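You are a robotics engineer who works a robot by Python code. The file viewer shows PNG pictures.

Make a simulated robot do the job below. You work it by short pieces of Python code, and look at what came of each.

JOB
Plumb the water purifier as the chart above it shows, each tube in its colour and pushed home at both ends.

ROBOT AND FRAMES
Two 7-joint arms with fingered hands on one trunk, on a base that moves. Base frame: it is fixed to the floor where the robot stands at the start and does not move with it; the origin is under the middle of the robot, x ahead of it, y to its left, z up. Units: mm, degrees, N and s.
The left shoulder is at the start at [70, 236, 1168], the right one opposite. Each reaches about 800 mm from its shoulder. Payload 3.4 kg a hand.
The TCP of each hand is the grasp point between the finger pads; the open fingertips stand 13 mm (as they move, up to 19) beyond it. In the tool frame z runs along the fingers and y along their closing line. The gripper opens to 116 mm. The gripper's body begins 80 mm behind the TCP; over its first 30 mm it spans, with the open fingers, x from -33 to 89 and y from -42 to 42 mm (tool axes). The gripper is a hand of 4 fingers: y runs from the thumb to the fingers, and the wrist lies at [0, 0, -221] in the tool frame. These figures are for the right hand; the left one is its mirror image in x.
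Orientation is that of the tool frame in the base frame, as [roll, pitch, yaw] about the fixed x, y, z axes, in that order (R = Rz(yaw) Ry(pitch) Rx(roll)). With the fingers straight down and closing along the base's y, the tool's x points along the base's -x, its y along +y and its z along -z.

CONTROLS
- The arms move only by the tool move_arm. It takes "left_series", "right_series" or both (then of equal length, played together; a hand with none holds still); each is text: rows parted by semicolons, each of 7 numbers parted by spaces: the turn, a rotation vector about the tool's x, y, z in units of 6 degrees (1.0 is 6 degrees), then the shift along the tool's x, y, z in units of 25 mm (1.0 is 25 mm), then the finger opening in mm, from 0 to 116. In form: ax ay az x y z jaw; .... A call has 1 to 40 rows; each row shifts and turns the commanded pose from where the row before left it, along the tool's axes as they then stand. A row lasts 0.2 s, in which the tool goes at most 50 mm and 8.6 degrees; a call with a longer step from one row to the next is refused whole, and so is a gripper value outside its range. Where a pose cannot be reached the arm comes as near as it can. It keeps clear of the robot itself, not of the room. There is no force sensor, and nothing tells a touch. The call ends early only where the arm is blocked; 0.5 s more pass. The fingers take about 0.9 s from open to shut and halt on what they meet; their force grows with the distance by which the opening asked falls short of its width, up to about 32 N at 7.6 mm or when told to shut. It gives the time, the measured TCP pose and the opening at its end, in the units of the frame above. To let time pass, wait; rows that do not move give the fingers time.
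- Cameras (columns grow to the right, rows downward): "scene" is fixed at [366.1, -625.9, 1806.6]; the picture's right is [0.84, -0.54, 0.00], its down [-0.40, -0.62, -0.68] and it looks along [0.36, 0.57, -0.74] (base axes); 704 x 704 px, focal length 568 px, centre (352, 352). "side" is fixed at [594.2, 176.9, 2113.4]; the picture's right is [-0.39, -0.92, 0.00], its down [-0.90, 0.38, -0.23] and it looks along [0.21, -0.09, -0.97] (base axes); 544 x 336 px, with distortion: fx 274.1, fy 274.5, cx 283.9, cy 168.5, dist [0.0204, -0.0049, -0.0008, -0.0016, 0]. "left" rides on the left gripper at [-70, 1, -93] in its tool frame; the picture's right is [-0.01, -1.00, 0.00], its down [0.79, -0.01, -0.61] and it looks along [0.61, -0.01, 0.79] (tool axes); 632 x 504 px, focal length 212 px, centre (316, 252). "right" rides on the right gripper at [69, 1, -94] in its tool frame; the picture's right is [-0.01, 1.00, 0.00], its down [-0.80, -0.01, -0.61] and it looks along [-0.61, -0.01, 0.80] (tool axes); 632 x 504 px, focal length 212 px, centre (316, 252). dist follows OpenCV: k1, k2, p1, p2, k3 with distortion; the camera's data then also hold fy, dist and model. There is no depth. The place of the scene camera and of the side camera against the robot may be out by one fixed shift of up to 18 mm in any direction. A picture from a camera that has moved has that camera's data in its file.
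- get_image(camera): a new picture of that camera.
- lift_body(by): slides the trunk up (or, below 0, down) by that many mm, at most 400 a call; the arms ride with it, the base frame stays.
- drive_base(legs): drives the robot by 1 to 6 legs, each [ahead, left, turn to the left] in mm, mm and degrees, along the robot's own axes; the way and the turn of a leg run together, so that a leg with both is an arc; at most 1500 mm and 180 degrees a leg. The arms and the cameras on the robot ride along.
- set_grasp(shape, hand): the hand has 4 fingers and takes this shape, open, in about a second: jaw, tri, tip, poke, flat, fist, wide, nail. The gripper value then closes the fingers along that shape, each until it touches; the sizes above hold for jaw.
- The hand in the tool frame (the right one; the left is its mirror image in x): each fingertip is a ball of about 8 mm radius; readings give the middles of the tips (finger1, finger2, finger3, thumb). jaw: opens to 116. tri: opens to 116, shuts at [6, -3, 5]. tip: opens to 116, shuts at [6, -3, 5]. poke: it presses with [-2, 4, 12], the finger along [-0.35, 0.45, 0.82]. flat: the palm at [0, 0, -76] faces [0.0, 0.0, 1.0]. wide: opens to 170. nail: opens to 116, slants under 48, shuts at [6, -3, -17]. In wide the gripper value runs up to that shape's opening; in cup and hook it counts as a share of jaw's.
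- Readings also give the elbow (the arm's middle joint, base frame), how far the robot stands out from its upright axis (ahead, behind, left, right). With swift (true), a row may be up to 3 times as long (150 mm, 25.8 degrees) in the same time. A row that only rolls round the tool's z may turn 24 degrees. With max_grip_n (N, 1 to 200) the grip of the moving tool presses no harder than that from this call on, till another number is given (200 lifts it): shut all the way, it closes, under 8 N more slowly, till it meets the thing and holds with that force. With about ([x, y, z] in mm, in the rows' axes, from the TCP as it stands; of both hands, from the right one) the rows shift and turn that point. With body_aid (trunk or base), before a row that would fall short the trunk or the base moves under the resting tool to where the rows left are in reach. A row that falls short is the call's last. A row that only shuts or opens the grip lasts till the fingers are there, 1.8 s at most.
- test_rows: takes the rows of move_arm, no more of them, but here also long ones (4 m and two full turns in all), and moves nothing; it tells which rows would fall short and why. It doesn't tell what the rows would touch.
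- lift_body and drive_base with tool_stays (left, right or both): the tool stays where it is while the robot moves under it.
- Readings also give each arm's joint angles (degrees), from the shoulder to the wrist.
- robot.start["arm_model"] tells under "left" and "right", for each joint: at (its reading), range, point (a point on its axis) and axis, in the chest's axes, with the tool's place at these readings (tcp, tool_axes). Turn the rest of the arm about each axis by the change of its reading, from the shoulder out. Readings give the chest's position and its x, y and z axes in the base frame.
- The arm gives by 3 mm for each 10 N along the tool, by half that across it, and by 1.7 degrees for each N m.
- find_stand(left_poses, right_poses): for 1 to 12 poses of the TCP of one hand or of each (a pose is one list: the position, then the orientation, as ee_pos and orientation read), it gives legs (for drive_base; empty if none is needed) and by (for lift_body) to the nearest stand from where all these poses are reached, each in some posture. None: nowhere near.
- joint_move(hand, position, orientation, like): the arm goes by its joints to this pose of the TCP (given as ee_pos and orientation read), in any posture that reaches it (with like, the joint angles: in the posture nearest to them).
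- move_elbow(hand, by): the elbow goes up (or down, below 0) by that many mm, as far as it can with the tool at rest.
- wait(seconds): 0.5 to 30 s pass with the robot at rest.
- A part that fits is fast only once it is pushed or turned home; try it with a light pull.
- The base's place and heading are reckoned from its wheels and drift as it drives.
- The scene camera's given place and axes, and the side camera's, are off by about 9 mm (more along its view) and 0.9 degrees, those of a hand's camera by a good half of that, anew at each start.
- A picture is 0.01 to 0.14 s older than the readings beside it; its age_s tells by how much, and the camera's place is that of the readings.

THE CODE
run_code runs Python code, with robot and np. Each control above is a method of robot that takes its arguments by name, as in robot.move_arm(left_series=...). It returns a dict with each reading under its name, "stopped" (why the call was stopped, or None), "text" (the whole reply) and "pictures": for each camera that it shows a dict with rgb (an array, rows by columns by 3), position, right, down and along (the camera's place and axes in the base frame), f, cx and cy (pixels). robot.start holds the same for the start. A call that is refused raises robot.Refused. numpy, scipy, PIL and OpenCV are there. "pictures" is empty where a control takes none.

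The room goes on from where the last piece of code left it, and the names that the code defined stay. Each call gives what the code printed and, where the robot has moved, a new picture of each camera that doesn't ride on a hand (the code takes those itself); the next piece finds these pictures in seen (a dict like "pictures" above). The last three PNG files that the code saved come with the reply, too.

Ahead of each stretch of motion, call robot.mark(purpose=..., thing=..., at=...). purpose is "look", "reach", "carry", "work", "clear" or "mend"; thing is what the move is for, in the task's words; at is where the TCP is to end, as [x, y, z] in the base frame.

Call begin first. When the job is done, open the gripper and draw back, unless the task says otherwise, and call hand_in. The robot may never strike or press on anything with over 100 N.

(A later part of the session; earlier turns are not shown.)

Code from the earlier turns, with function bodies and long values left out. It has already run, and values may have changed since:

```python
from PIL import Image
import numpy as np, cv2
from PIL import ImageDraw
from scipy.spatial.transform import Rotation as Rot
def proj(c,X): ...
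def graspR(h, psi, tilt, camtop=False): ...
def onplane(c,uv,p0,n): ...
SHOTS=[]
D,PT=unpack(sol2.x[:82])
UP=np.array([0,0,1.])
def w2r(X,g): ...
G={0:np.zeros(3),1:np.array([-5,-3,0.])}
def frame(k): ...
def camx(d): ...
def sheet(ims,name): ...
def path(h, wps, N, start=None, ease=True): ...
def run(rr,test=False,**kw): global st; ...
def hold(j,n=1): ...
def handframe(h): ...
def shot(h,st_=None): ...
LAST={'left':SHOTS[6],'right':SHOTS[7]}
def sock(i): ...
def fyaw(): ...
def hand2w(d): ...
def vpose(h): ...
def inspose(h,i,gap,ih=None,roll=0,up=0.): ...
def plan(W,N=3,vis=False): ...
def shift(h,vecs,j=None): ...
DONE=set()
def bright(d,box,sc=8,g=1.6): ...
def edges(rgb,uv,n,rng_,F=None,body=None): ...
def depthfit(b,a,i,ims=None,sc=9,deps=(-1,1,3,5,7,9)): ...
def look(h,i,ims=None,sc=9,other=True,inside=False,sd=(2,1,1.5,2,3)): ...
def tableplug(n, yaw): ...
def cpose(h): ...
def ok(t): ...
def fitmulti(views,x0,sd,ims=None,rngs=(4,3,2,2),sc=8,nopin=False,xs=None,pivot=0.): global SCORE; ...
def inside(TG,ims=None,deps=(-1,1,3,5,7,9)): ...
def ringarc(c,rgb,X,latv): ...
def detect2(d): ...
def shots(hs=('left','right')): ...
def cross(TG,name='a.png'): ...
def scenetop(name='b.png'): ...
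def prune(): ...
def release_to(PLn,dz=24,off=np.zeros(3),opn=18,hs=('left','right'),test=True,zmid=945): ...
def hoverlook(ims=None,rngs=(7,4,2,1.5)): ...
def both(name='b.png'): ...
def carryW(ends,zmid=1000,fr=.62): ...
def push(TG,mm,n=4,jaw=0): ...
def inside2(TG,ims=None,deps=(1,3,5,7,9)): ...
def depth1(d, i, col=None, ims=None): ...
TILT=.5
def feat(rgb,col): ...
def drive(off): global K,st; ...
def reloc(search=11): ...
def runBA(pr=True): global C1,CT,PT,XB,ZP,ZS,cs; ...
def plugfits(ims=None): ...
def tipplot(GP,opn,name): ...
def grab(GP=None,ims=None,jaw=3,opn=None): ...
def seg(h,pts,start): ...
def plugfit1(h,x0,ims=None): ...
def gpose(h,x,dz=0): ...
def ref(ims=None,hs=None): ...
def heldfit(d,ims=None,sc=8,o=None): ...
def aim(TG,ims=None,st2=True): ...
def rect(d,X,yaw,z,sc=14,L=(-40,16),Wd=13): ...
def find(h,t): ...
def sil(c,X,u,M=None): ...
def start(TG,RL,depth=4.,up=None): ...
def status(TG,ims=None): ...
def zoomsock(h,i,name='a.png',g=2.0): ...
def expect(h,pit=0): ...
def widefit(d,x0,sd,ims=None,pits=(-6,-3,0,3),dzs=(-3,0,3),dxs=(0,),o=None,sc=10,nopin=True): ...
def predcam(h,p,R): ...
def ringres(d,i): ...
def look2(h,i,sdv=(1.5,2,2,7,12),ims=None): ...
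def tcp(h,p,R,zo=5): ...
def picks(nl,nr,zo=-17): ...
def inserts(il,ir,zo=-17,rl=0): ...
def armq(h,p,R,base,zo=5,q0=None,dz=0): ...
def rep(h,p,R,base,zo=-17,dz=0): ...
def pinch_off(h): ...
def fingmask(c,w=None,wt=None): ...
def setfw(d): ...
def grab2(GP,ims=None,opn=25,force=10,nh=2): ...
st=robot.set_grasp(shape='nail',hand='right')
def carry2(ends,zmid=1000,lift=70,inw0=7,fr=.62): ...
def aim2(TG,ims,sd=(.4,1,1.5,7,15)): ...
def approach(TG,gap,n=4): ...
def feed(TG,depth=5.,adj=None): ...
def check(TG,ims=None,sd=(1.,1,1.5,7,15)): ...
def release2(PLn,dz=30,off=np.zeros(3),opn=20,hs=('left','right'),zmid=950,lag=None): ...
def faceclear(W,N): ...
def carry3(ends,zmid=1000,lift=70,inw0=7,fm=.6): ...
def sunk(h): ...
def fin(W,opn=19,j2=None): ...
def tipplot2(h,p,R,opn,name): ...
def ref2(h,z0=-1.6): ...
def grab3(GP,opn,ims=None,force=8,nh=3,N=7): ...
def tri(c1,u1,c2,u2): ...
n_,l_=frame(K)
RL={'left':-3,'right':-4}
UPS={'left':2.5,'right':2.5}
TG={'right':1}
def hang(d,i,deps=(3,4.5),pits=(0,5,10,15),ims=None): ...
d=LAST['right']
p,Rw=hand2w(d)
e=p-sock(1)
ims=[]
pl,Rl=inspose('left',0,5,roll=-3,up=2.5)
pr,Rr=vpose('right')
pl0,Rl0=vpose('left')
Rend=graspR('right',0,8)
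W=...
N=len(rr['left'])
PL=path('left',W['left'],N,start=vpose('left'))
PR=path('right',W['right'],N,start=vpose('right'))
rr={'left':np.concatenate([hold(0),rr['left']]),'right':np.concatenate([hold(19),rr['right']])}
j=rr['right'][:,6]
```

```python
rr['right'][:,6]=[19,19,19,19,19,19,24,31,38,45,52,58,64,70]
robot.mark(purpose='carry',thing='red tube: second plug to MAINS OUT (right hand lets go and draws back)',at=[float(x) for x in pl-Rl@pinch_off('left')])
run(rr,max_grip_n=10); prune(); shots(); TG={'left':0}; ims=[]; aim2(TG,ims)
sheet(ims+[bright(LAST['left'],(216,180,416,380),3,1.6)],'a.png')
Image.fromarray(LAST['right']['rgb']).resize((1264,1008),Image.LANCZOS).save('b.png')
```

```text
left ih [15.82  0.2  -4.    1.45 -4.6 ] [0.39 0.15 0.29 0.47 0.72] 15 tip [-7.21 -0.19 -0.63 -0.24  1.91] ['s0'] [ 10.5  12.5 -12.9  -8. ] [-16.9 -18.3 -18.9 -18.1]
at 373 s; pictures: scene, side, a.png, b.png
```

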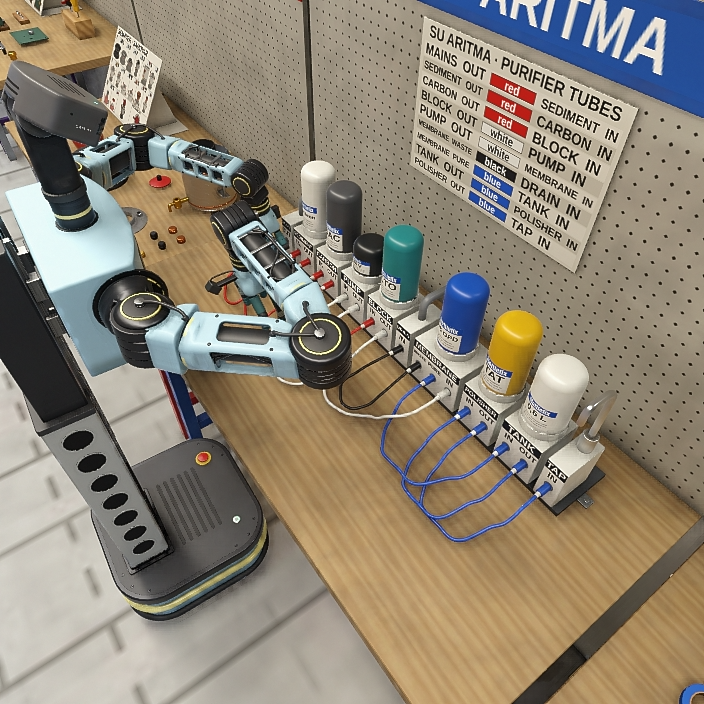

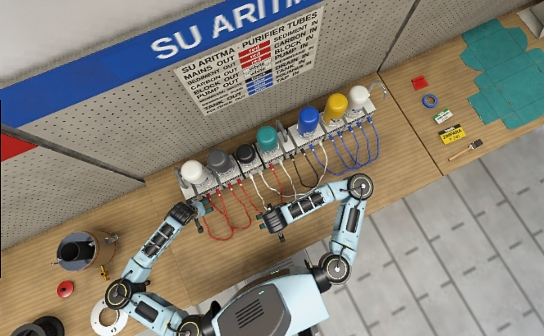

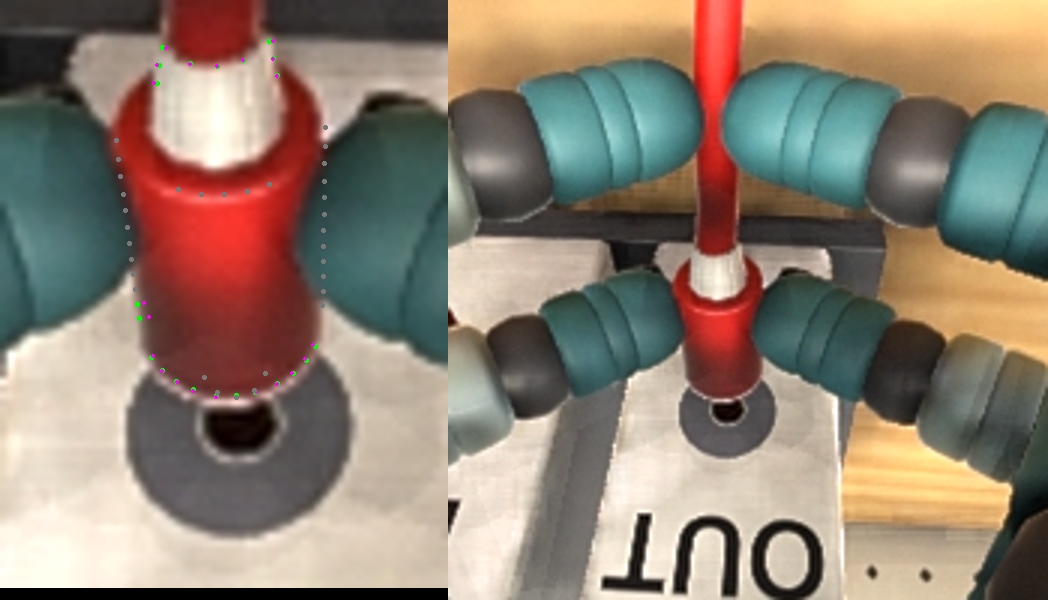

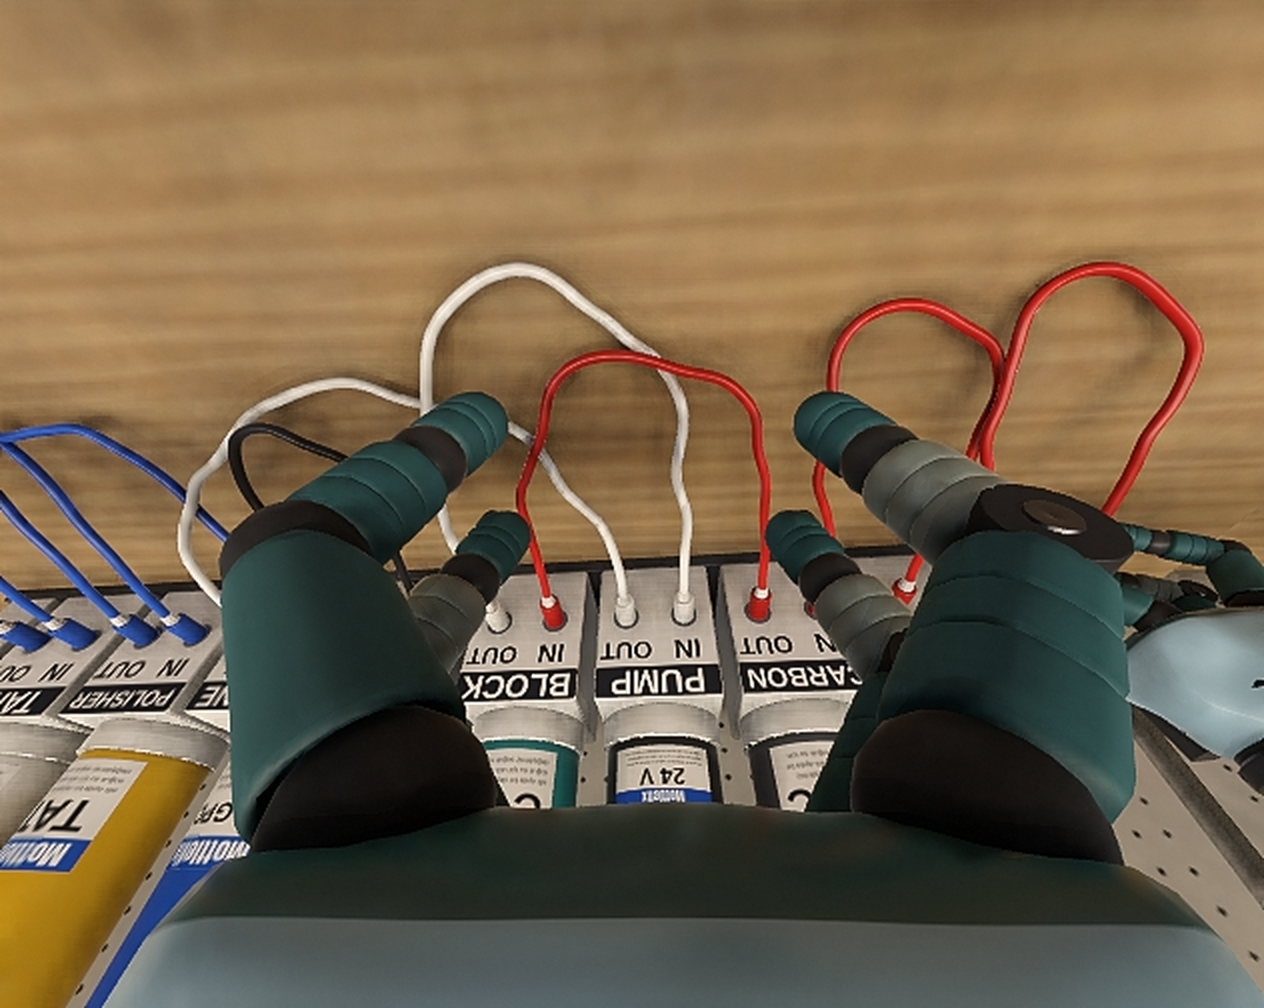

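```python
robot.mark(purpose='carry',thing='red tube: feed the plug into MAINS OUT',at=[float(x) for x in np.array(st['left_ee_pos'])+n_*11])
feed(TG,4.5); DONE.add(0); check(TG)
```

```text
left ih [15.49 -0.39 -5.27  0.77 -5.31] 13 tip [ 1.62 -0.11 -0.72 -0.97  1.1 ] d1 0.0 p2f 23.3 [ 10.5  12.5 -12.1  -8. ] -0.0015
at 374 s; pictures: scene, side, a.png
```

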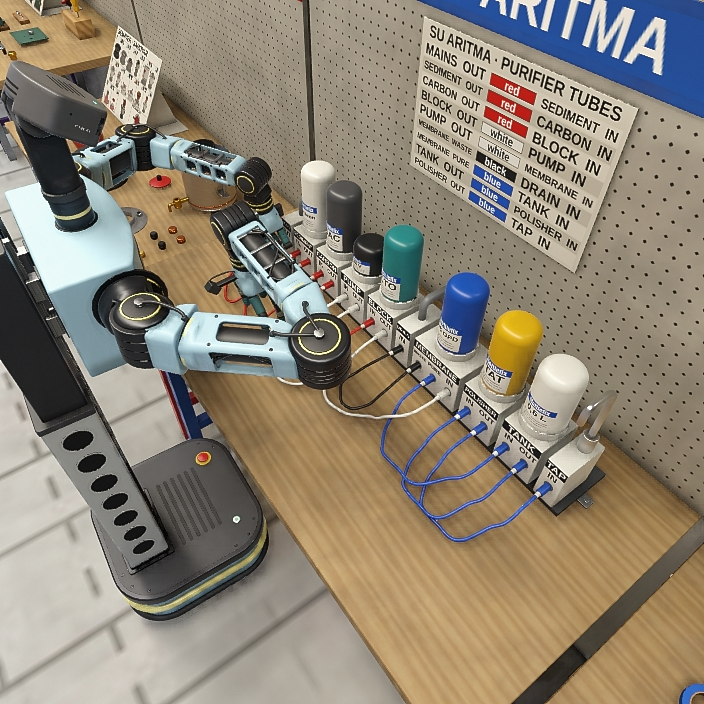

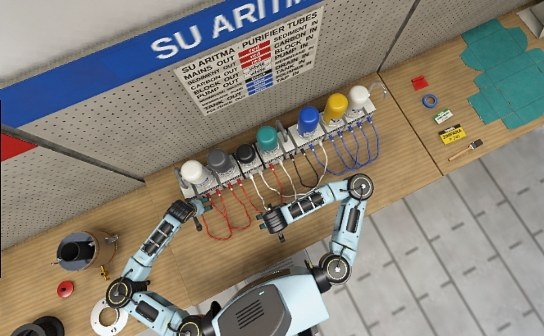

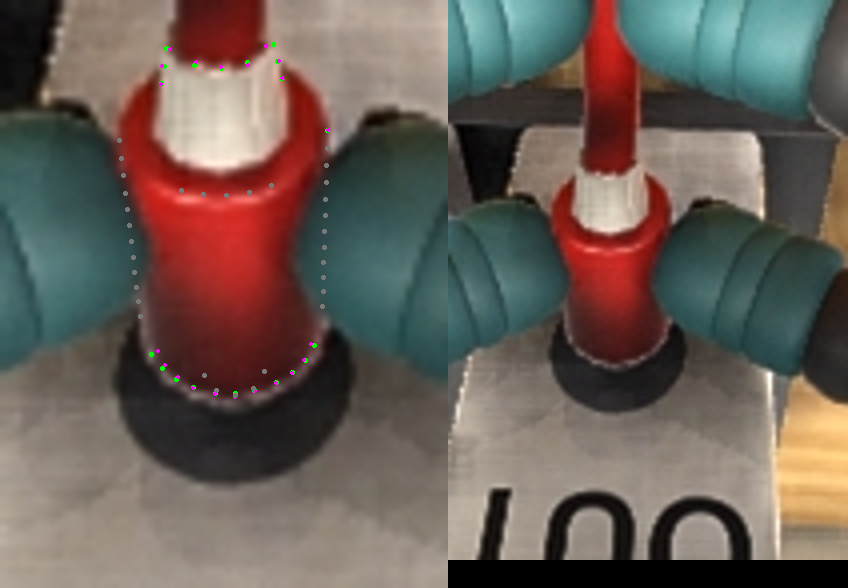

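```python
lastt=None
for d in SHOTS:
    if 'rgb' not in d or 'c' not in d or 'k' not in d or d.get('h')!='left': continue
    try: p,Rw=hand2w(d); nn,ll=frame(d['k'])
    except Exception as ex: continue
    if d['t']==lastt: continue
    lastt=d['t']
    for i in range(18):
        e=p-w2r(PT[f's{i}'],G[d['k']])
        if abs(e@ll)<10 and -e@nn<36 and abs(e[2])<12: print(i,d['t'],np.round([e@nn,e@ll,e[2]],1),np.round(Rot.from_matrix(Rw).as_euler('ZYX',degrees=True),1),np.round(d['tips'][:,1],1))
```

```text
5 256.5 [-28.8  -0.3   1.2] [  2.3  -4.7 -12.8] [ 10.8  12.9 -12.8  -7.7]
5 257.6 [-22.4  -0.1   1.1] [  2.3  -4.8 -12.8] [ 10.8  12.9 -12.8  -7.7]
5 259.4 [-14.1  -0.4   3.7] [  2.3  -4.9 -12.9] [ 10.8  11.7 -12.1  -7.7]
5 261.6 [-16.9   0.    3.4] [  2.3  -4.8 -12.9] [ 10.8  11.7 -12.1  -7.7]
5 265.9 [-17.    0.3   3.3] [  2.2  -5.1 -12.6] [ 10.8  12.1 -12.1  -7.7]
4 287.8 [-27.    0.1   2.4] [  4.8  -4.9 -11.1] [  9.7  12.6 -12.8  -8.8]
4 289.4 [-22.5   0.2   3. ] [  4.8  -5.1 -11.1] [  9.7  10.2 -10.5  -8.8]
4 292.5 [-26.9   1.1   7.7] [  4.8  -4.9 -11.1] [ 10.   10.2 -10.5  -8.8]
4 293.7 [-27.3   0.9   4.6] [  6.9 -10.  -11.3] [ 10.   10.3 -10.5  -8.3]
4 294.7 [-22.4   0.9   5.3] [  6.8 -10.  -11.3] [ 10.   10.3 -10.5  -8.3]
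4 295.6 [-19.3   0.5   5.4] [  6.9 -10.1 -11.3] [ 10.   10.3 -10.5  -8.3]
4 297.6 [-13.2   0.7   6.1] [  6.8 -10.6 -11.3] [  9.2  10.5 -10.5  -8.3]
4 298.5 [-14.7   0.5   6.2] [  7.  -10.4 -11.3] [  9.2  10.5 -10.5  -8.3]
2 333.7 [-28.4   0.3   1.3] [ 4.9 -6.5 -3.3] [  8.9  12.2 -13.1  -8.8]
2 335.1 [-20.1   0.4   3.5] [ 4.9 -6.6 -3.2] [  8.9  12.  -12.5  -8.8]
2 336.5 [-11.6   0.3   4.4] [ 4.9 -6.9 -3.2] [  8.4  12.  -12.5  -8.3]
2 337.5 [-14.2   1.    4.3] [ 4.9 -6.8 -3.2] [  8.4  12.  -11.3  -8.3]
0 372.9 [-32.6   0.2   1.3] [ 2.9 -6.6 -3. ] [ 10.5  12.5 -12.9  -8. ]
0 374.0 [-23.3   1.1   2.6] [ 2.8 -6.4 -3.1] [ 10.5  12.5 -12.1  -8. ]
at 374 s; pictures: none, as the robot has not moved
```

```python
ims=[];ims2=[]
for t_,i,col in [(256.5,5,'white'),(257.6,5,'white'),(289.4,4,'red'),(294.7,4,'red'),(295.6,4,'red'),(335.1,2,'red'),(374.0,0,'red')]:
    d=[d for d in SHOTS if d.get('h')=='left' and d['t']==t_][-1]
    p,Rw=hand2w(d); nn,ll=frame(d['k']); e=p-w2r(PT[f's{i}'],G[d['k']])
    print(t_,i,'d1 %.1f'%depth1(d,i,col=col),np.round([e@nn,e@ll,e[2]],1),d['Pr'],list(d['obs']))
    im=bright(d,(290,258,346,334),4,1.3); ImageDraw.Draw(im).text((3,3),'%.1f'%d['t'],fill=(255,255,0)); ims.append(im)
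print([ (d['t'],d['Pr']) for d in SHOTS if d.get('h')=='left'][-4:])
sheet(ims,'a.png')
```

```text
256.5 5 d1 2.2 [-28.8  -0.3   1.2] [843.5 210.5 882. ] ['s5', 's7', 's9']
257.6 5 d1 1.3 [-22.4  -0.1   1.1] [849.9 211.3 882.1] ['s5', 's9']
289.4 4 d1 -1.0 [-22.5   0.2   3. ] [845.6 269.1 883.8] ['s1', 's4', 's8']
294.7 4 d1 0.8 [-22.4   0.9   5.3] [848.5 269.3 884.5] ['s1', 's3', 's4']
295.6 4 d1 1.8 [-19.3   0.5   5.4] [850.7 268.2 884.9] ['s1', 's4']
335.1 2 d1 1.7 [-20.1   0.4   3.5] [842.3 374.2 882.8] ['s2', 's5']
374.0 0 d1 0.0 [-23.3   1.1   2.6] [829.7 480.7 882.6] ['s0']
[(362.3, array([791. , 588.7, 901.4])), (368.0, array([793.8, 588.3, 898.9])), (372.9, array([820.8, 478.1, 881.8])), (374.0, array([829.7, 480.7, 882.6]))]
at 374 s; pictures: a.png
```

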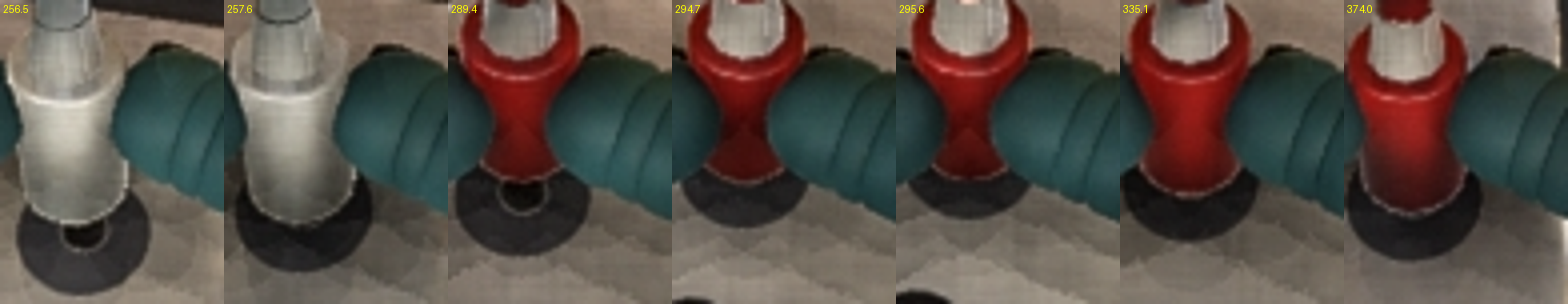

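```python
robot.mark(purpose='work',thing='red tube: push the plug home in MAINS OUT',at=[float(x) for x in np.array(st['left_ee_pos'])+n_*8])
run({'left':shift('left',[n_*1.3+UP*.4-l_*.3,n_*1.5+UP*.1,n_*0],0)},max_grip_n=10); check(TG)
p,Rw=hand2w(LAST['left']); e=p-sock(0); print(np.round([e@n_,e@l_,e[2]],1),LAST['left']['Pr'])
```

```text
left ih [15.32  0.02 -6.25  1.89 -6.41] 13 tip [ 3.68  0.31 -1.44  0.06  0.09] d1 2.2 p2f 21.2 [ 10.5  12.5 -12.1  -8. ] -0.001
[-21.2   1.    3. ] [832.2 479.7 883.6]
at 375 s; pictures: scene, side, a.png
```

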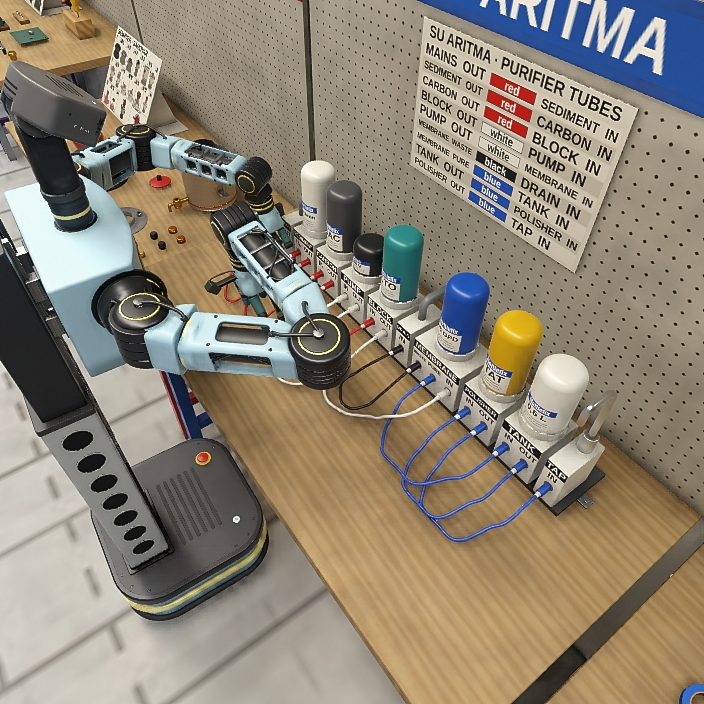

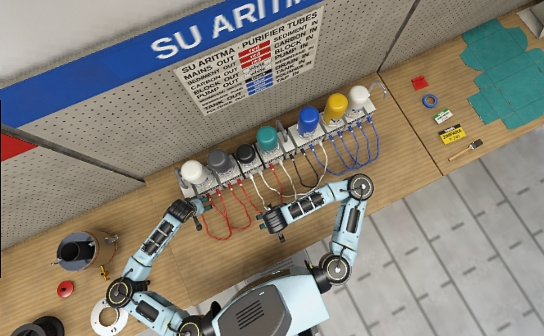

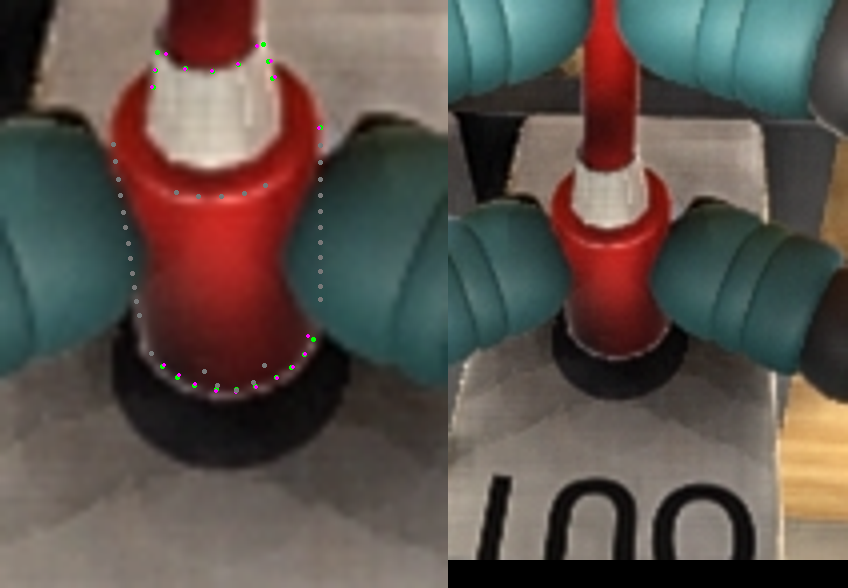

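```python
ims=[]
for t_,i,col in [(335.1,2,'red'),(336.5,2,'red'),(374.0,0,'red'),(st['t'],0,'red')]:
    d=[d for d in SHOTS if d.get('h')=='left' and d['t']==t_][-1]
    c=camx(d); nn,ll=frame(d['k']); S=w2r(PT[f's{i}'],G[d['k']])
    print(t_,d['obs'].get(f's{i}'),proj(c,S),depth1(d,i,col=col))
    if f's{i}' in d['obs']: S=onplane(c,d['obs'][f's{i}'],S,nn)
    box=(296,276,340,328); im=bright(d,box,9,1.6); dr=ImageDraw.Draw(im)
    a=np.linspace(0,np.pi,15)
    for p in [proj(c,S+10.0*(np.cos(x)*ll+np.sin(x)*UP)) for x in a]:
        A=(p-box[:2])*9; dr.ellipse([A[0]-1.5,A[1]-1.5,A[0]+1.5,A[1]+1.5],fill=(255,255,0))
    for dp,cl in [(0,(0,255,0)),(4.5,(0,255,255)),(9,(255,0,255))]:
        uv,n,tag=sil(c,S+nn*(dp-9),nn)
        for p in uv[tag=='front']:
            A=(p-box[:2])*9; dr.ellipse([A[0]-1.5,A[1]-1.5,A[0]+1.5,A[1]+1.5],fill=cl)
    ims.append(im)
sheet(ims,'a.png')
```

```text
335.1 [307.53 302.61] [307.24 302.59] 1.6875384043913821
336.5 None [307.47 292.82] 8.772401711952455
374.0 [307.49 307.21] [307.46 307.16] 0.03631887925022376
374.7 None [307.53 304.55] 2.1949757829102197
at 375 s; pictures: a.png
```

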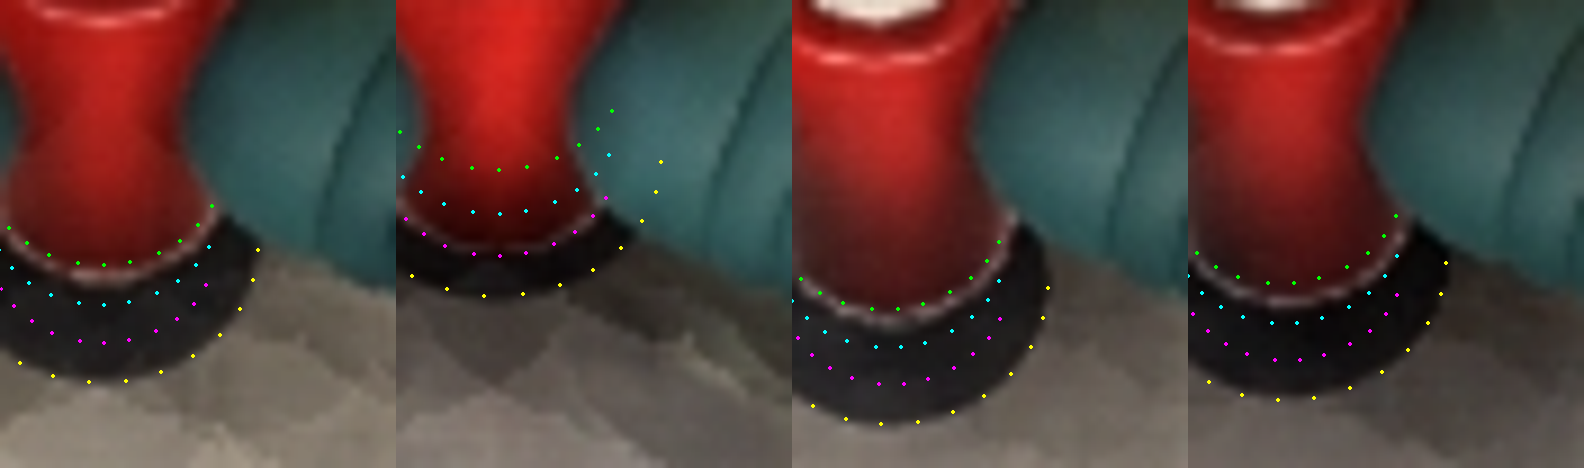

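```python
run({'left':shift('left',[n_*1.8-l_*.3,n_*2.2-l_*.2,n_*2.3,n_*2.3,n_*0],0)},max_grip_n=13); check(TG)
p,Rw=hand2w(LAST['left']); e=p-sock(0); print(np.round([e@n_,e@l_,e[2]],1),LAST['left']['Pr'])
def overlay(d,i,sc=9):
    c=camx(d); nn,ll=frame(d['k']); S=w2r(PT[f's{i}'],G[d['k']]); m=proj(c,S).astype(int)
    box=(m[0]-24,m[1]-36,m[0]+24,m[1]+22); im=bright(d,box,sc,1.6); dr=ImageDraw.Draw(im)
    for p in [proj(c,S+10.0*(np.cos(x)*ll+np.sin(x)*UP)) for x in np.linspace(0,np.pi,15)]:
        A=(p-box[:2])*sc; dr.ellipse([A[0]-1.5,A[1]-1.5,A[0]+1.5,A[1]+1.5],fill=(255,255,0))
    for dp,cl in [(0,(0,255,0)),(4.5,(0,255,255)),(9,(255,0,255))]:
        uv,n,tag=sil(c,S+nn*(dp-9),nn)
        for p in uv[tag=='front']:
            A=(p-box[:2])*sc; dr.ellipse([A[0]-1.5,A[1]-1.5,A[0]+1.5,A[1]+1.5],fill=cl)
    return im
overlay(LAST['left'],0).save('b.png')
```

```text
left ih [14.94  0.37 -7.08  3.05 -5.75] 12 tip [10.66 -0.21 -1.3   1.34  0.96] d1 8.2 p2f 14.0 [ 10.5  12.7 -12.1  -8. ] 0.0001
[-14.   -0.1   3.8] [838.8 479.4 884. ]
at 376 s; pictures: scene, side, a.png, b.png
```

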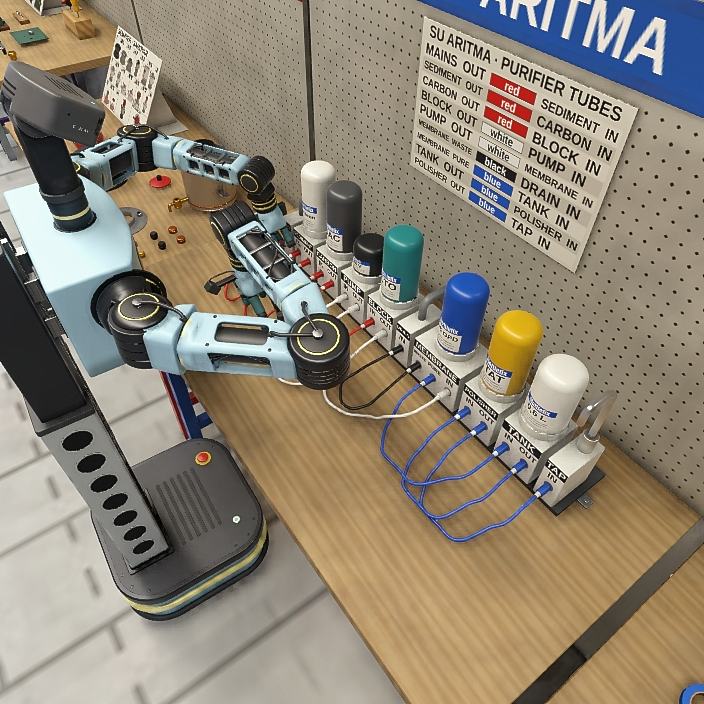

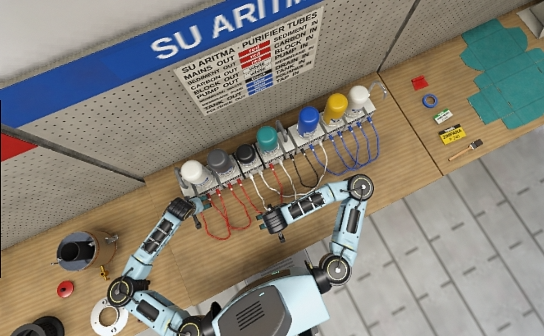

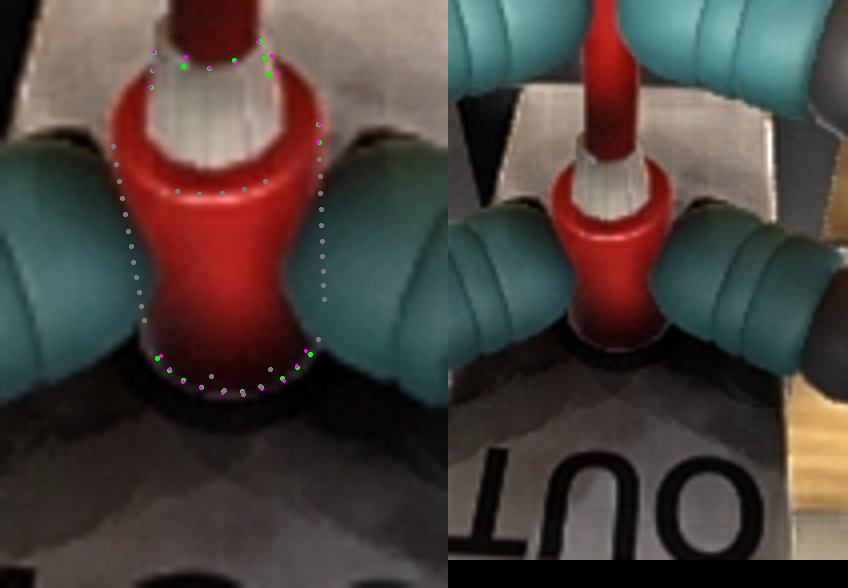

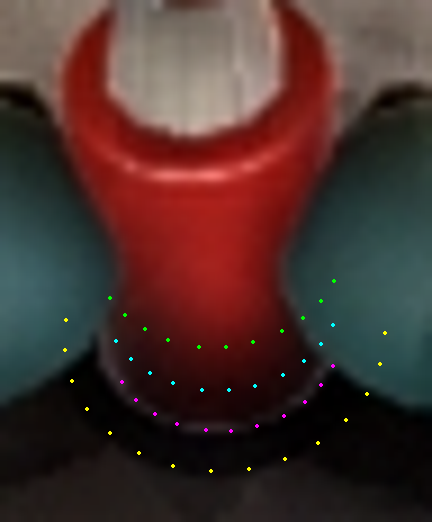

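```python
robot.mark(purpose='work',thing='red tube: light pull on the plug in MAINS OUT',at=[float(x) for x in np.array(st['left_ee_pos'])-n_*3])
push(TG,-7.8,n=3,jaw=0); check(TG)
p,Rw=hand2w(LAST['left']); e=p-sock(0); print(np.round([e@n_,e@l_,e[2]],1),LAST['left']['Pr'])
overlay(LAST['left'],0).save('b.png'); print(st['text'])
```

```text
left ih [15.45  0.27 -6.32  2.15 -6.11] 11 tip [ 8.7  -0.57 -0.81  0.46  0.34] d1 7.4 p2f 16.4 [ 10.5  11.9 -12.1  -8. ] -0.0024
[-16.4  -0.3   3.7] [837.6 480.1 883. ]
t: 377.0
left_ee_pos: [837.6, 480.1, 883.0]
left_orientation: [177.1, -7.1, 2.9]
left_width: 4.7
left_shape: nail
left_fingertips: [[-19.0, 10.5, -16.9], [19.3, 11.9, -18.1], [18.9, -12.1, -19.4], [-18.9, -8.0, -18.1]]
left_joint angles: [75.4, 47.7, -83.2, 105.4, 74.9, -82.6, -30.9]
left_elbow: [613.3, 724.3, 1117.2]
right_ee_pos: [672.0, 189.3, 989.7]
right_orientation: [179.9, 7.9, 179.7]
right_width: 69.5
right_shape: nail
right_fingertips: [[19.7, 44.2, 3.1], [-18.7, 42.9, 2.8], [-19.0, -43.3, 2.8], [19.1, -42.5, 1.3]]
right_joint angles: [87.6, 47.4, -76.9, 141.2, 89.7, -98.9, 4.6]
right_elbow: [639.1, -115.8, 1163.1]
left joints allow a turn about the tool's z of: [140.0, -220.0]
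trunk travel left (down, up): [-671.0, 269.0]
robot x, y, heading: [352.1, 297.8, 1.4]
stands out: [516.0, 263.0, 486.0, 485.0]
chest position: [357.3, 301.1, 1164.4]
chest axes: [[0.9998, 0.022, -0.0024], [-0.022, 0.9998, -0.0004], [0.0024, 0.0005, 1.0]]
at 377 s; pictures: scene, side, a.png, b.png
```

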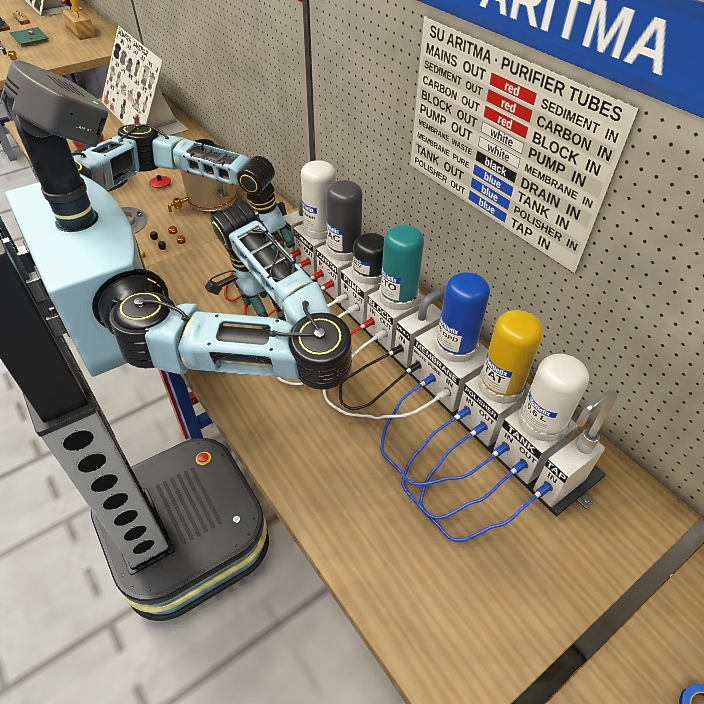

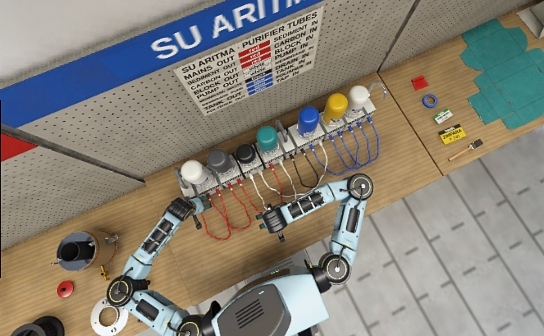

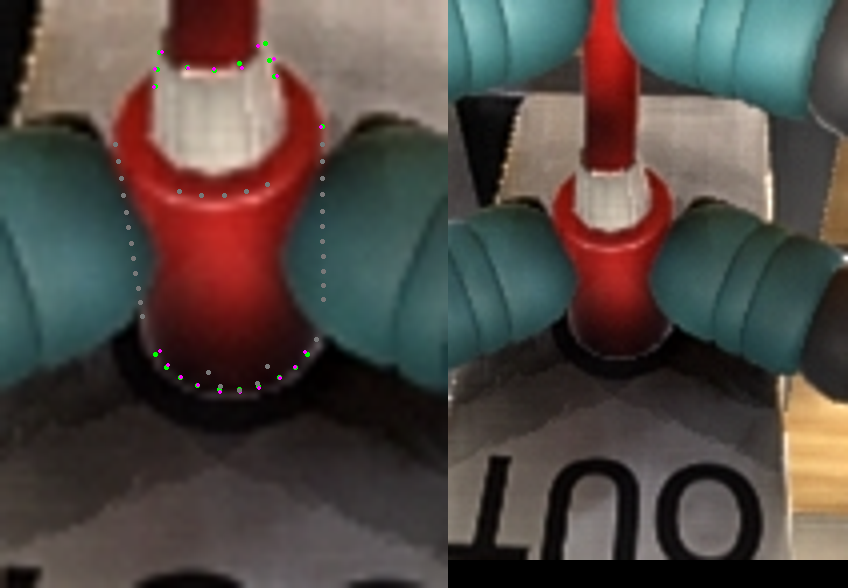

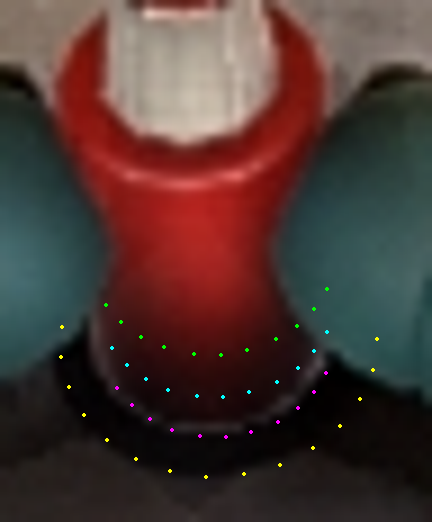

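```python
for h,ts,i,col in [('left',(259.4,261.6,265.9),5,'white'),('left',(297.6,298.5),4,'red'),('left',(336.5,337.5),2,'red'),('right',(264.9,265.9),8,'white'),('right',(297.6,298.5),7,'red'),('right',(336.5,337.5),3,'red')]:
    o=[]
    for t_ in ts:
        dd=[d for d in SHOTS if d.get('h')==h and d['t']==t_]
        if dd:
            try: o.append((t_,round(depth1(dd[-1],i,col=col),1)))
            except Exception as e: o.append((t_,str(e)))
    print(h,i,o)
o=[]
for k in range(3):
    d=shot('left'); d['loaded']=True; o.append(round(depth1(d,0,col='red'),2))
print(o)
```

```text
left 5 [(259.4, np.float64(8.9)), (261.6, np.float64(8.6)), (265.9, np.float64(8.9))]
left 4 [(297.6, np.float64(8.2)), (298.5, np.float64(7.7))]
left 2 [(336.5, np.float64(8.8)), (337.5, np.float64(8.7))]
right 8 [(264.9, np.float64(9.1)), (265.9, np.float64(9.6))]
right 7 [(297.6, np.float64(8.8)), (298.5, np.float64(8.7))]
right 3 [(336.5, np.float64(-1.0)), (337.5, np.float64(-1.0))]
Traceback (most recent call last):
  File "code207", line 11, in <module>
    d=shot('left'); d['loaded']=True; o.append(round(depth1(d,0,col='red'),2))
                                                     ~~~~~~^^^^^^^^^^^^^^^
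  File "code67", line 5, in depth1
    if f's{i}' in d['obs']: S=onplane(c,d['obs'][f's{i}'],S,n_)
                  ~^^^^^^^
KeyError: 'obs'
at 377 s; pictures: none, as the robot has not moved
```

```python
SHOTS[-1]['obs']={}; SHOTS[-1]['skip']=True
from scipy.ndimage import map_coordinates
def prof(d,i):
    c=camx(d); nn,ll=frame(d['k']); S=w2r(PT[f's{i}'],G[d['k']])
    dps=np.arange(2,19,.25); out=[]
    for a in np.radians([-25,-15,-5,5,15,25]):
        r=np.sin(a)*ll+np.cos(a)*UP
        uv=np.array([proj(c,S+7.35*r+nn*(dp-9)) for dp in dps])
        out.append([map_coordinates(d['rgb'][...,k].astype(float),[uv[:,1]-.5,uv[:,0]-.5],order=3) for k in range(3)])
    return dps,np.mean(out,0)
W_,H_=1200,700; im=Image.new('RGB',(W_,H_),'white'); dr=ImageDraw.Draw(im)
cases=[(336.5,2,(0,0,255)),(337.5,2,(0,180,255)),(297.6,4,(0,120,0)),(298.5,4,(0,220,0)),([d['t'] for d in SHOTS if d.get('h')=='left' and 375.2<d['t']<376.5][-1],0,(200,0,0)),(377.0,0,(255,140,0))]
for k,(t_,i,cl) in enumerate(cases):
    d=[d for d in SHOTS if d.get('h')=='left' and d['t']==t_][-1]
    x,P_=prof(d,i); g=P_[1]; rch=P_[0]
    dr.line([((a-2)*70,H_-20-b*7) for a,b in zip(x,g)],fill=cl,width=2); dr.text((10,10+12*k),f'{t_} s{i}',fill=cl)
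    m=(x>5)&(x<11); pk=x[m][np.argmax(g[m])]
    m2=x>11; gr=np.gradient(g); ed=x[m2][np.argmax(gr[m2])]
    print(t_,i,'rim',pk,'ring edge',ed,'gap',ed-pk)
for a in range(2,19): dr.line([((a-2)*70,H_-20),((a-2)*70,H_-10)],fill='black'); dr.text(((a-2)*70+3,H_-12),str(a),fill='black')
im.save('a.png')
```

```text
336.5 2 rim 8.5 ring edge 14.25 gap 5.75
337.5 2 rim 8.0 ring edge 14.25 gap 6.25
297.6 4 rim 8.0 ring edge 14.5 gap 6.5
298.5 4 rim 8.0 ring edge 15.0 gap 7.0
376.1 0 rim 8.75 ring edge 14.5 gap 5.75
377.0 0 rim 8.0 ring edge 13.75 gap 5.75
at 377 s; pictures: a.png
```

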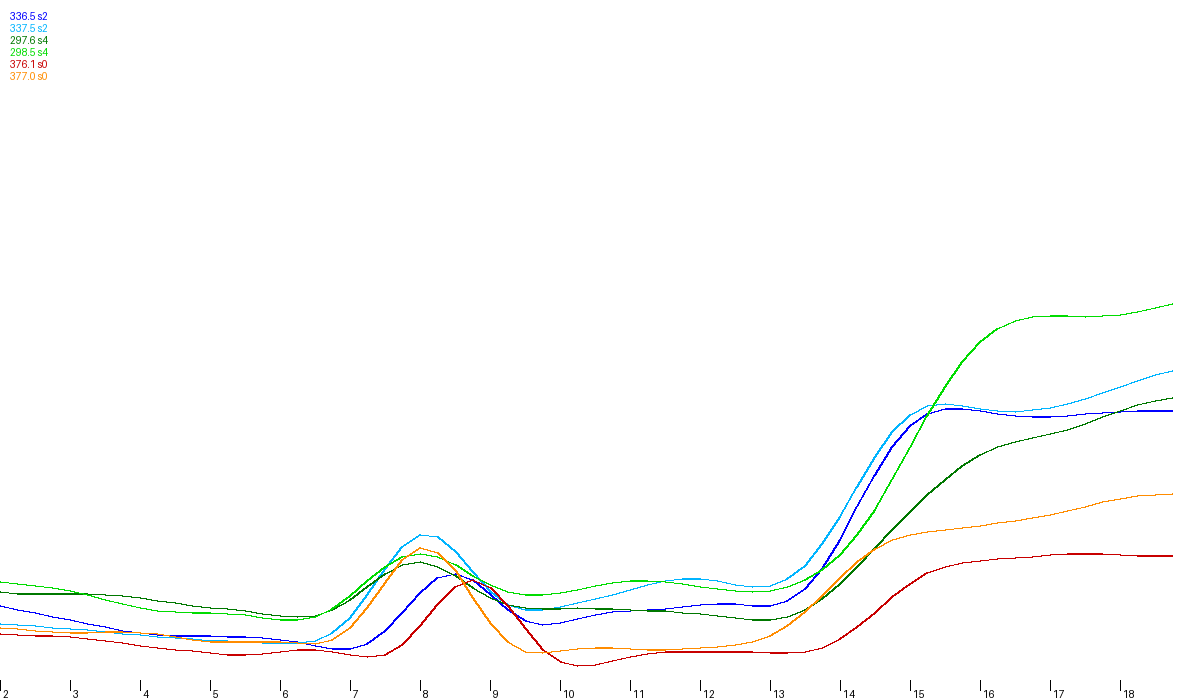

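```python
pl0,Rl0=vpose('left'); Rend=graspR('left',-4,8); pe=np.array([735,450,1000.])
W={'left':[(.35,pl0-Rl0[:,2]*30-n_*10,Rl0,19),(1,pe,Rend,70)]}
rr=plan(W,8,vis=True); N=len(rr['left']); print(N,faceclear(W,N))
r=np.concatenate([hold(19),rr['left']]); r[:,6]=[19,19,19,19,27,39,51,62,70][:len(r)] if len(r)==9 else np.maximum(r[:,6],19)
t=run({'left':r},test=True)
if ok(t):
    robot.mark(purpose='clear',thing='red tube plugged in MAINS OUT: let go and draw back',at=[float(x) for x in pe-Rend@pinch_off('left')])
    run({'left':r})
    for h,nm in (('left','a.png'),('right','b.png')):
        d=shot(h); d['obs']={}; d['skip']=True
        Image.fromarray(d['rgb'][::-1,::-1]).resize((1264,1008),Image.LANCZOS).save(nm)
```

```text
8 {'left': [6, 7, 11, 19, 33, 54, 79, 103, 119]}
test: every row is in reach
left fingertips at the last pose, as now bent (base frame): [[696.0, 442.0, 993.0], [733.0, 438.0, 1000.0], [735.0, 462.0, 1000.0], [698.0, 460.0, 994.0]]
at 380 s; pictures: scene, side, a.png, b.png
```

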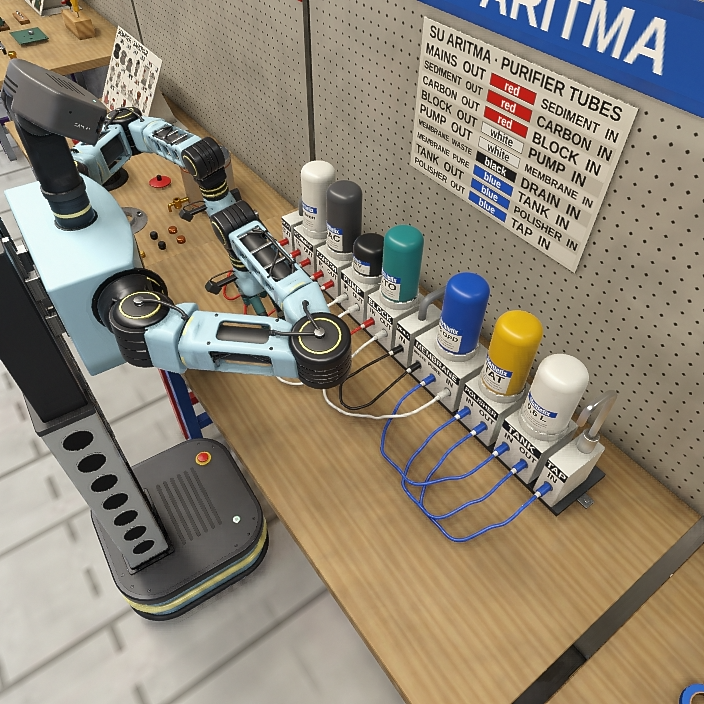

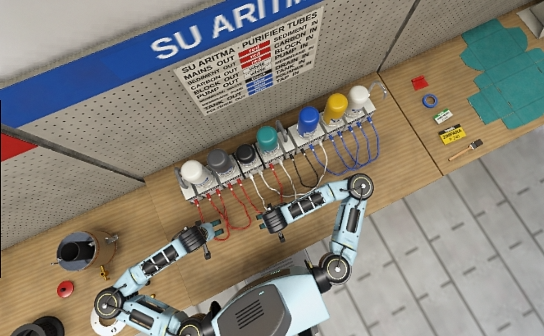

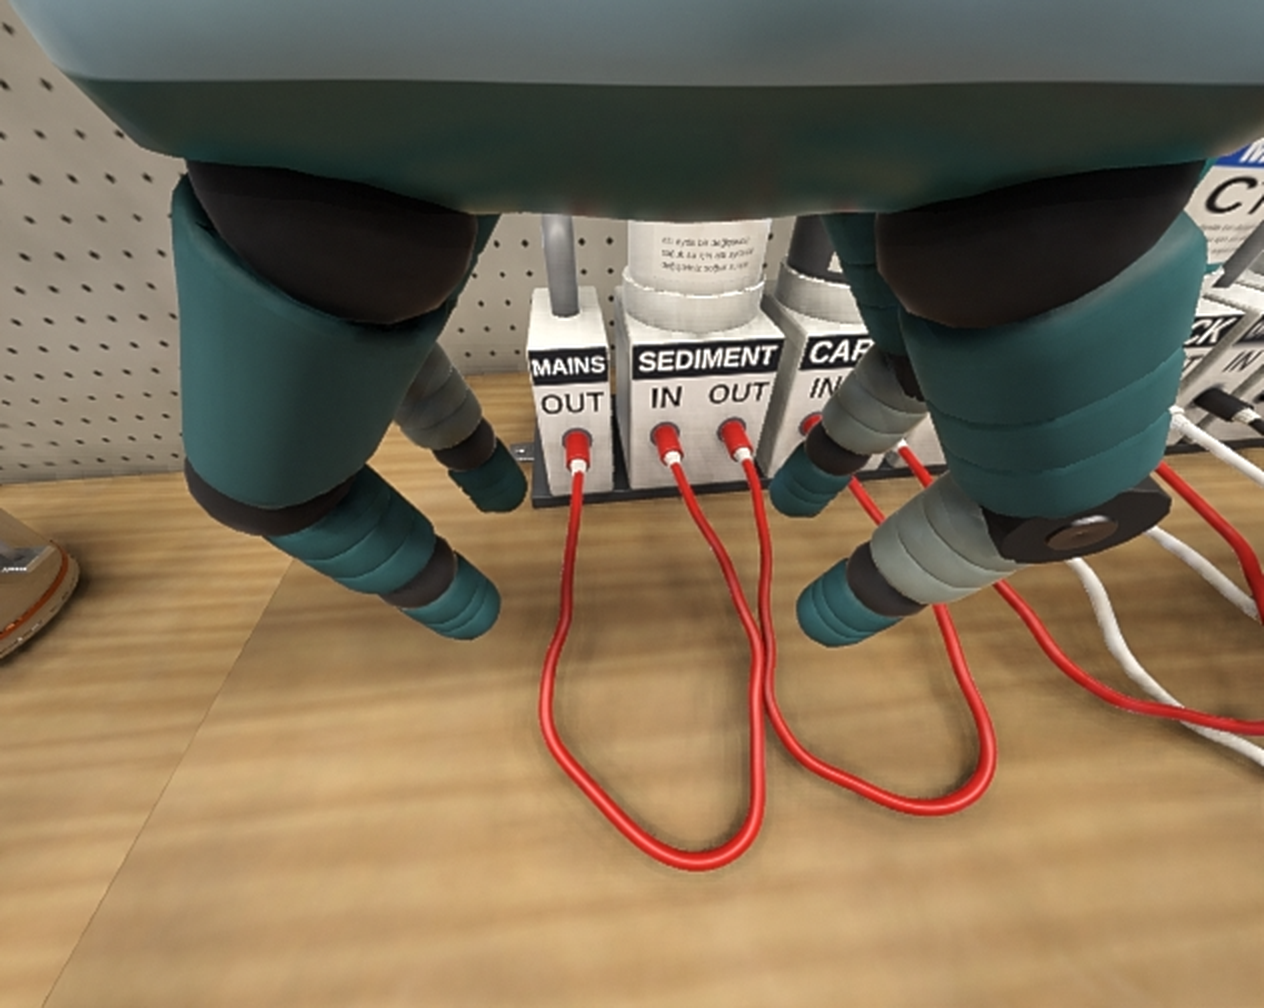

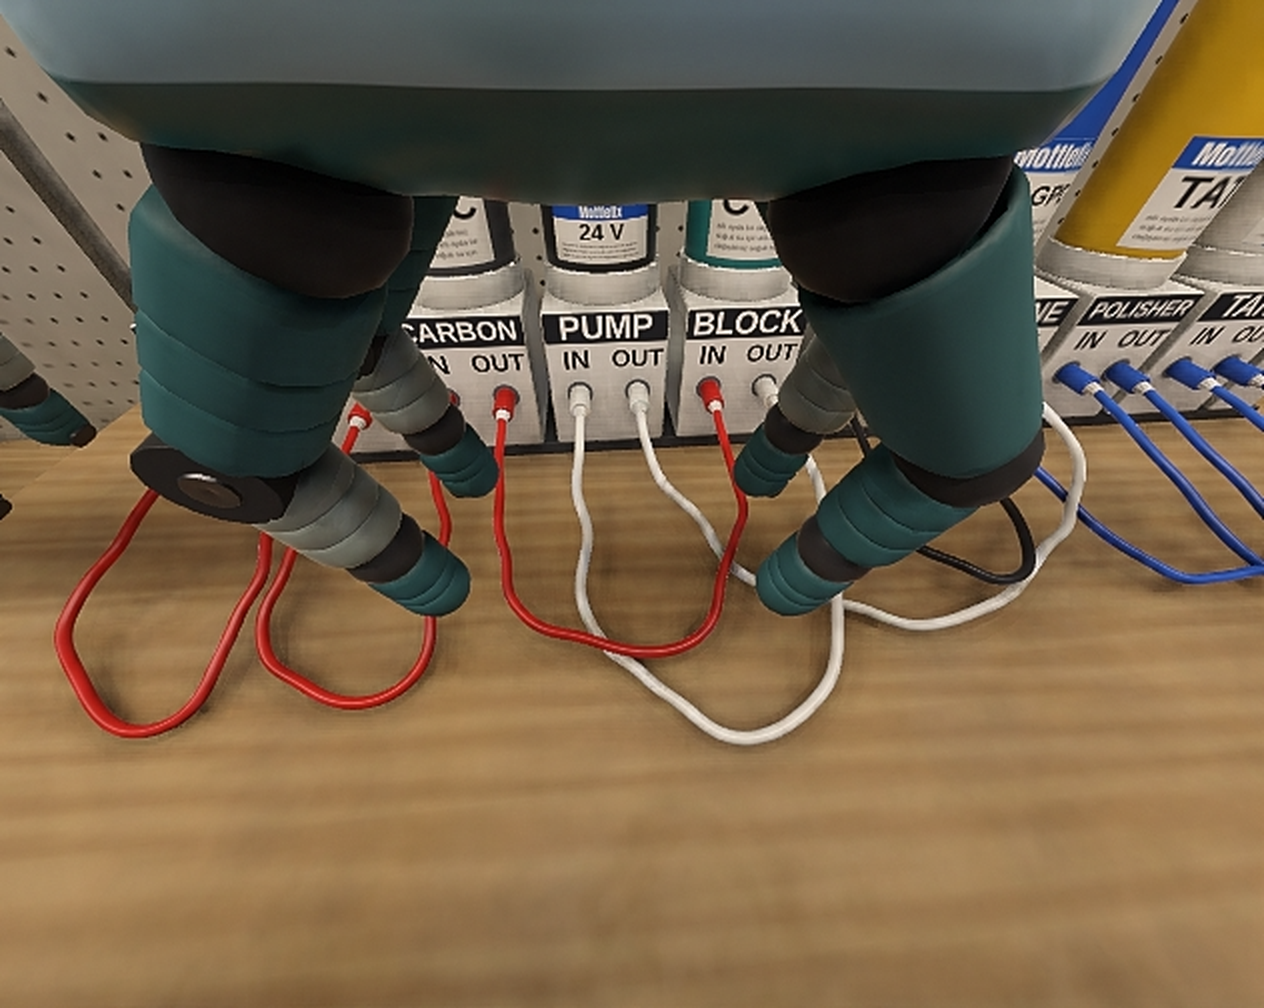

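```python
def avg(camn,n=6):
    return np.mean([robot.get_image(camera=camn)['pictures'][camn]['rgb'].astype(float) for _ in range(n)],0).round().astype(np.uint8)
AV={k:avg(k) for k in ('left','right','scene')}
tiles=[]
for h,ids in (('left',(0,1,2,9)),('right',(4,5,6,7,8,13,14,15,16))):
    d=dict(LAST[h]); d['rgb']=AV[h]; c=camx(d)
    for i in ids:
        S=sock(i); m=proj(c,S-n_*14).astype(int); box=(m[0]-18,m[1]-18,m[0]+18,m[1]+18)
        im=Image.fromarray(AV[h]).crop(box).resize((288,288),Image.BICUBIC); dr=ImageDraw.Draw(im)
        uv,nn,tag=sil(c,S,n_)
        for p in uv:
            A=(p-box[:2])*8; dr.ellipse([A[0]-1,A[1]-1,A[0]+1,A[1]+1],fill=(0,255,0))
        for p in [proj(c,S+10.0*(np.cos(x)*l_+np.sin(x)*UP)) for x in np.linspace(0,np.pi,11)]:
            A=(p-box[:2])*8; dr.ellipse([A[0]-1,A[1]-1,A[0]+1,A[1]+1],fill=(255,255,0))
        im=im.rotate(180); ImageDraw.Draw(im).text((4,4),f's{i}',fill=(0,0,255)); tiles.append(im)
o=Image.new('RGB',(288*5,288*3))
for k,t_ in enumerate(tiles): o.paste(t_,(288*(k%5),288*(k//5)))
o.save('a.png')
Image.fromarray(AV['scene']).crop((400,10,650,280)).resize((1000,1080),Image.LANCZOS).save('b.png')
Image.fromarray(AV['scene']).crop((310,290,600,560)).resize((1305,1215),Image.LANCZOS).save('c.png')
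```

```text
at 380 s; pictures: a.png, b.png, c.png
```

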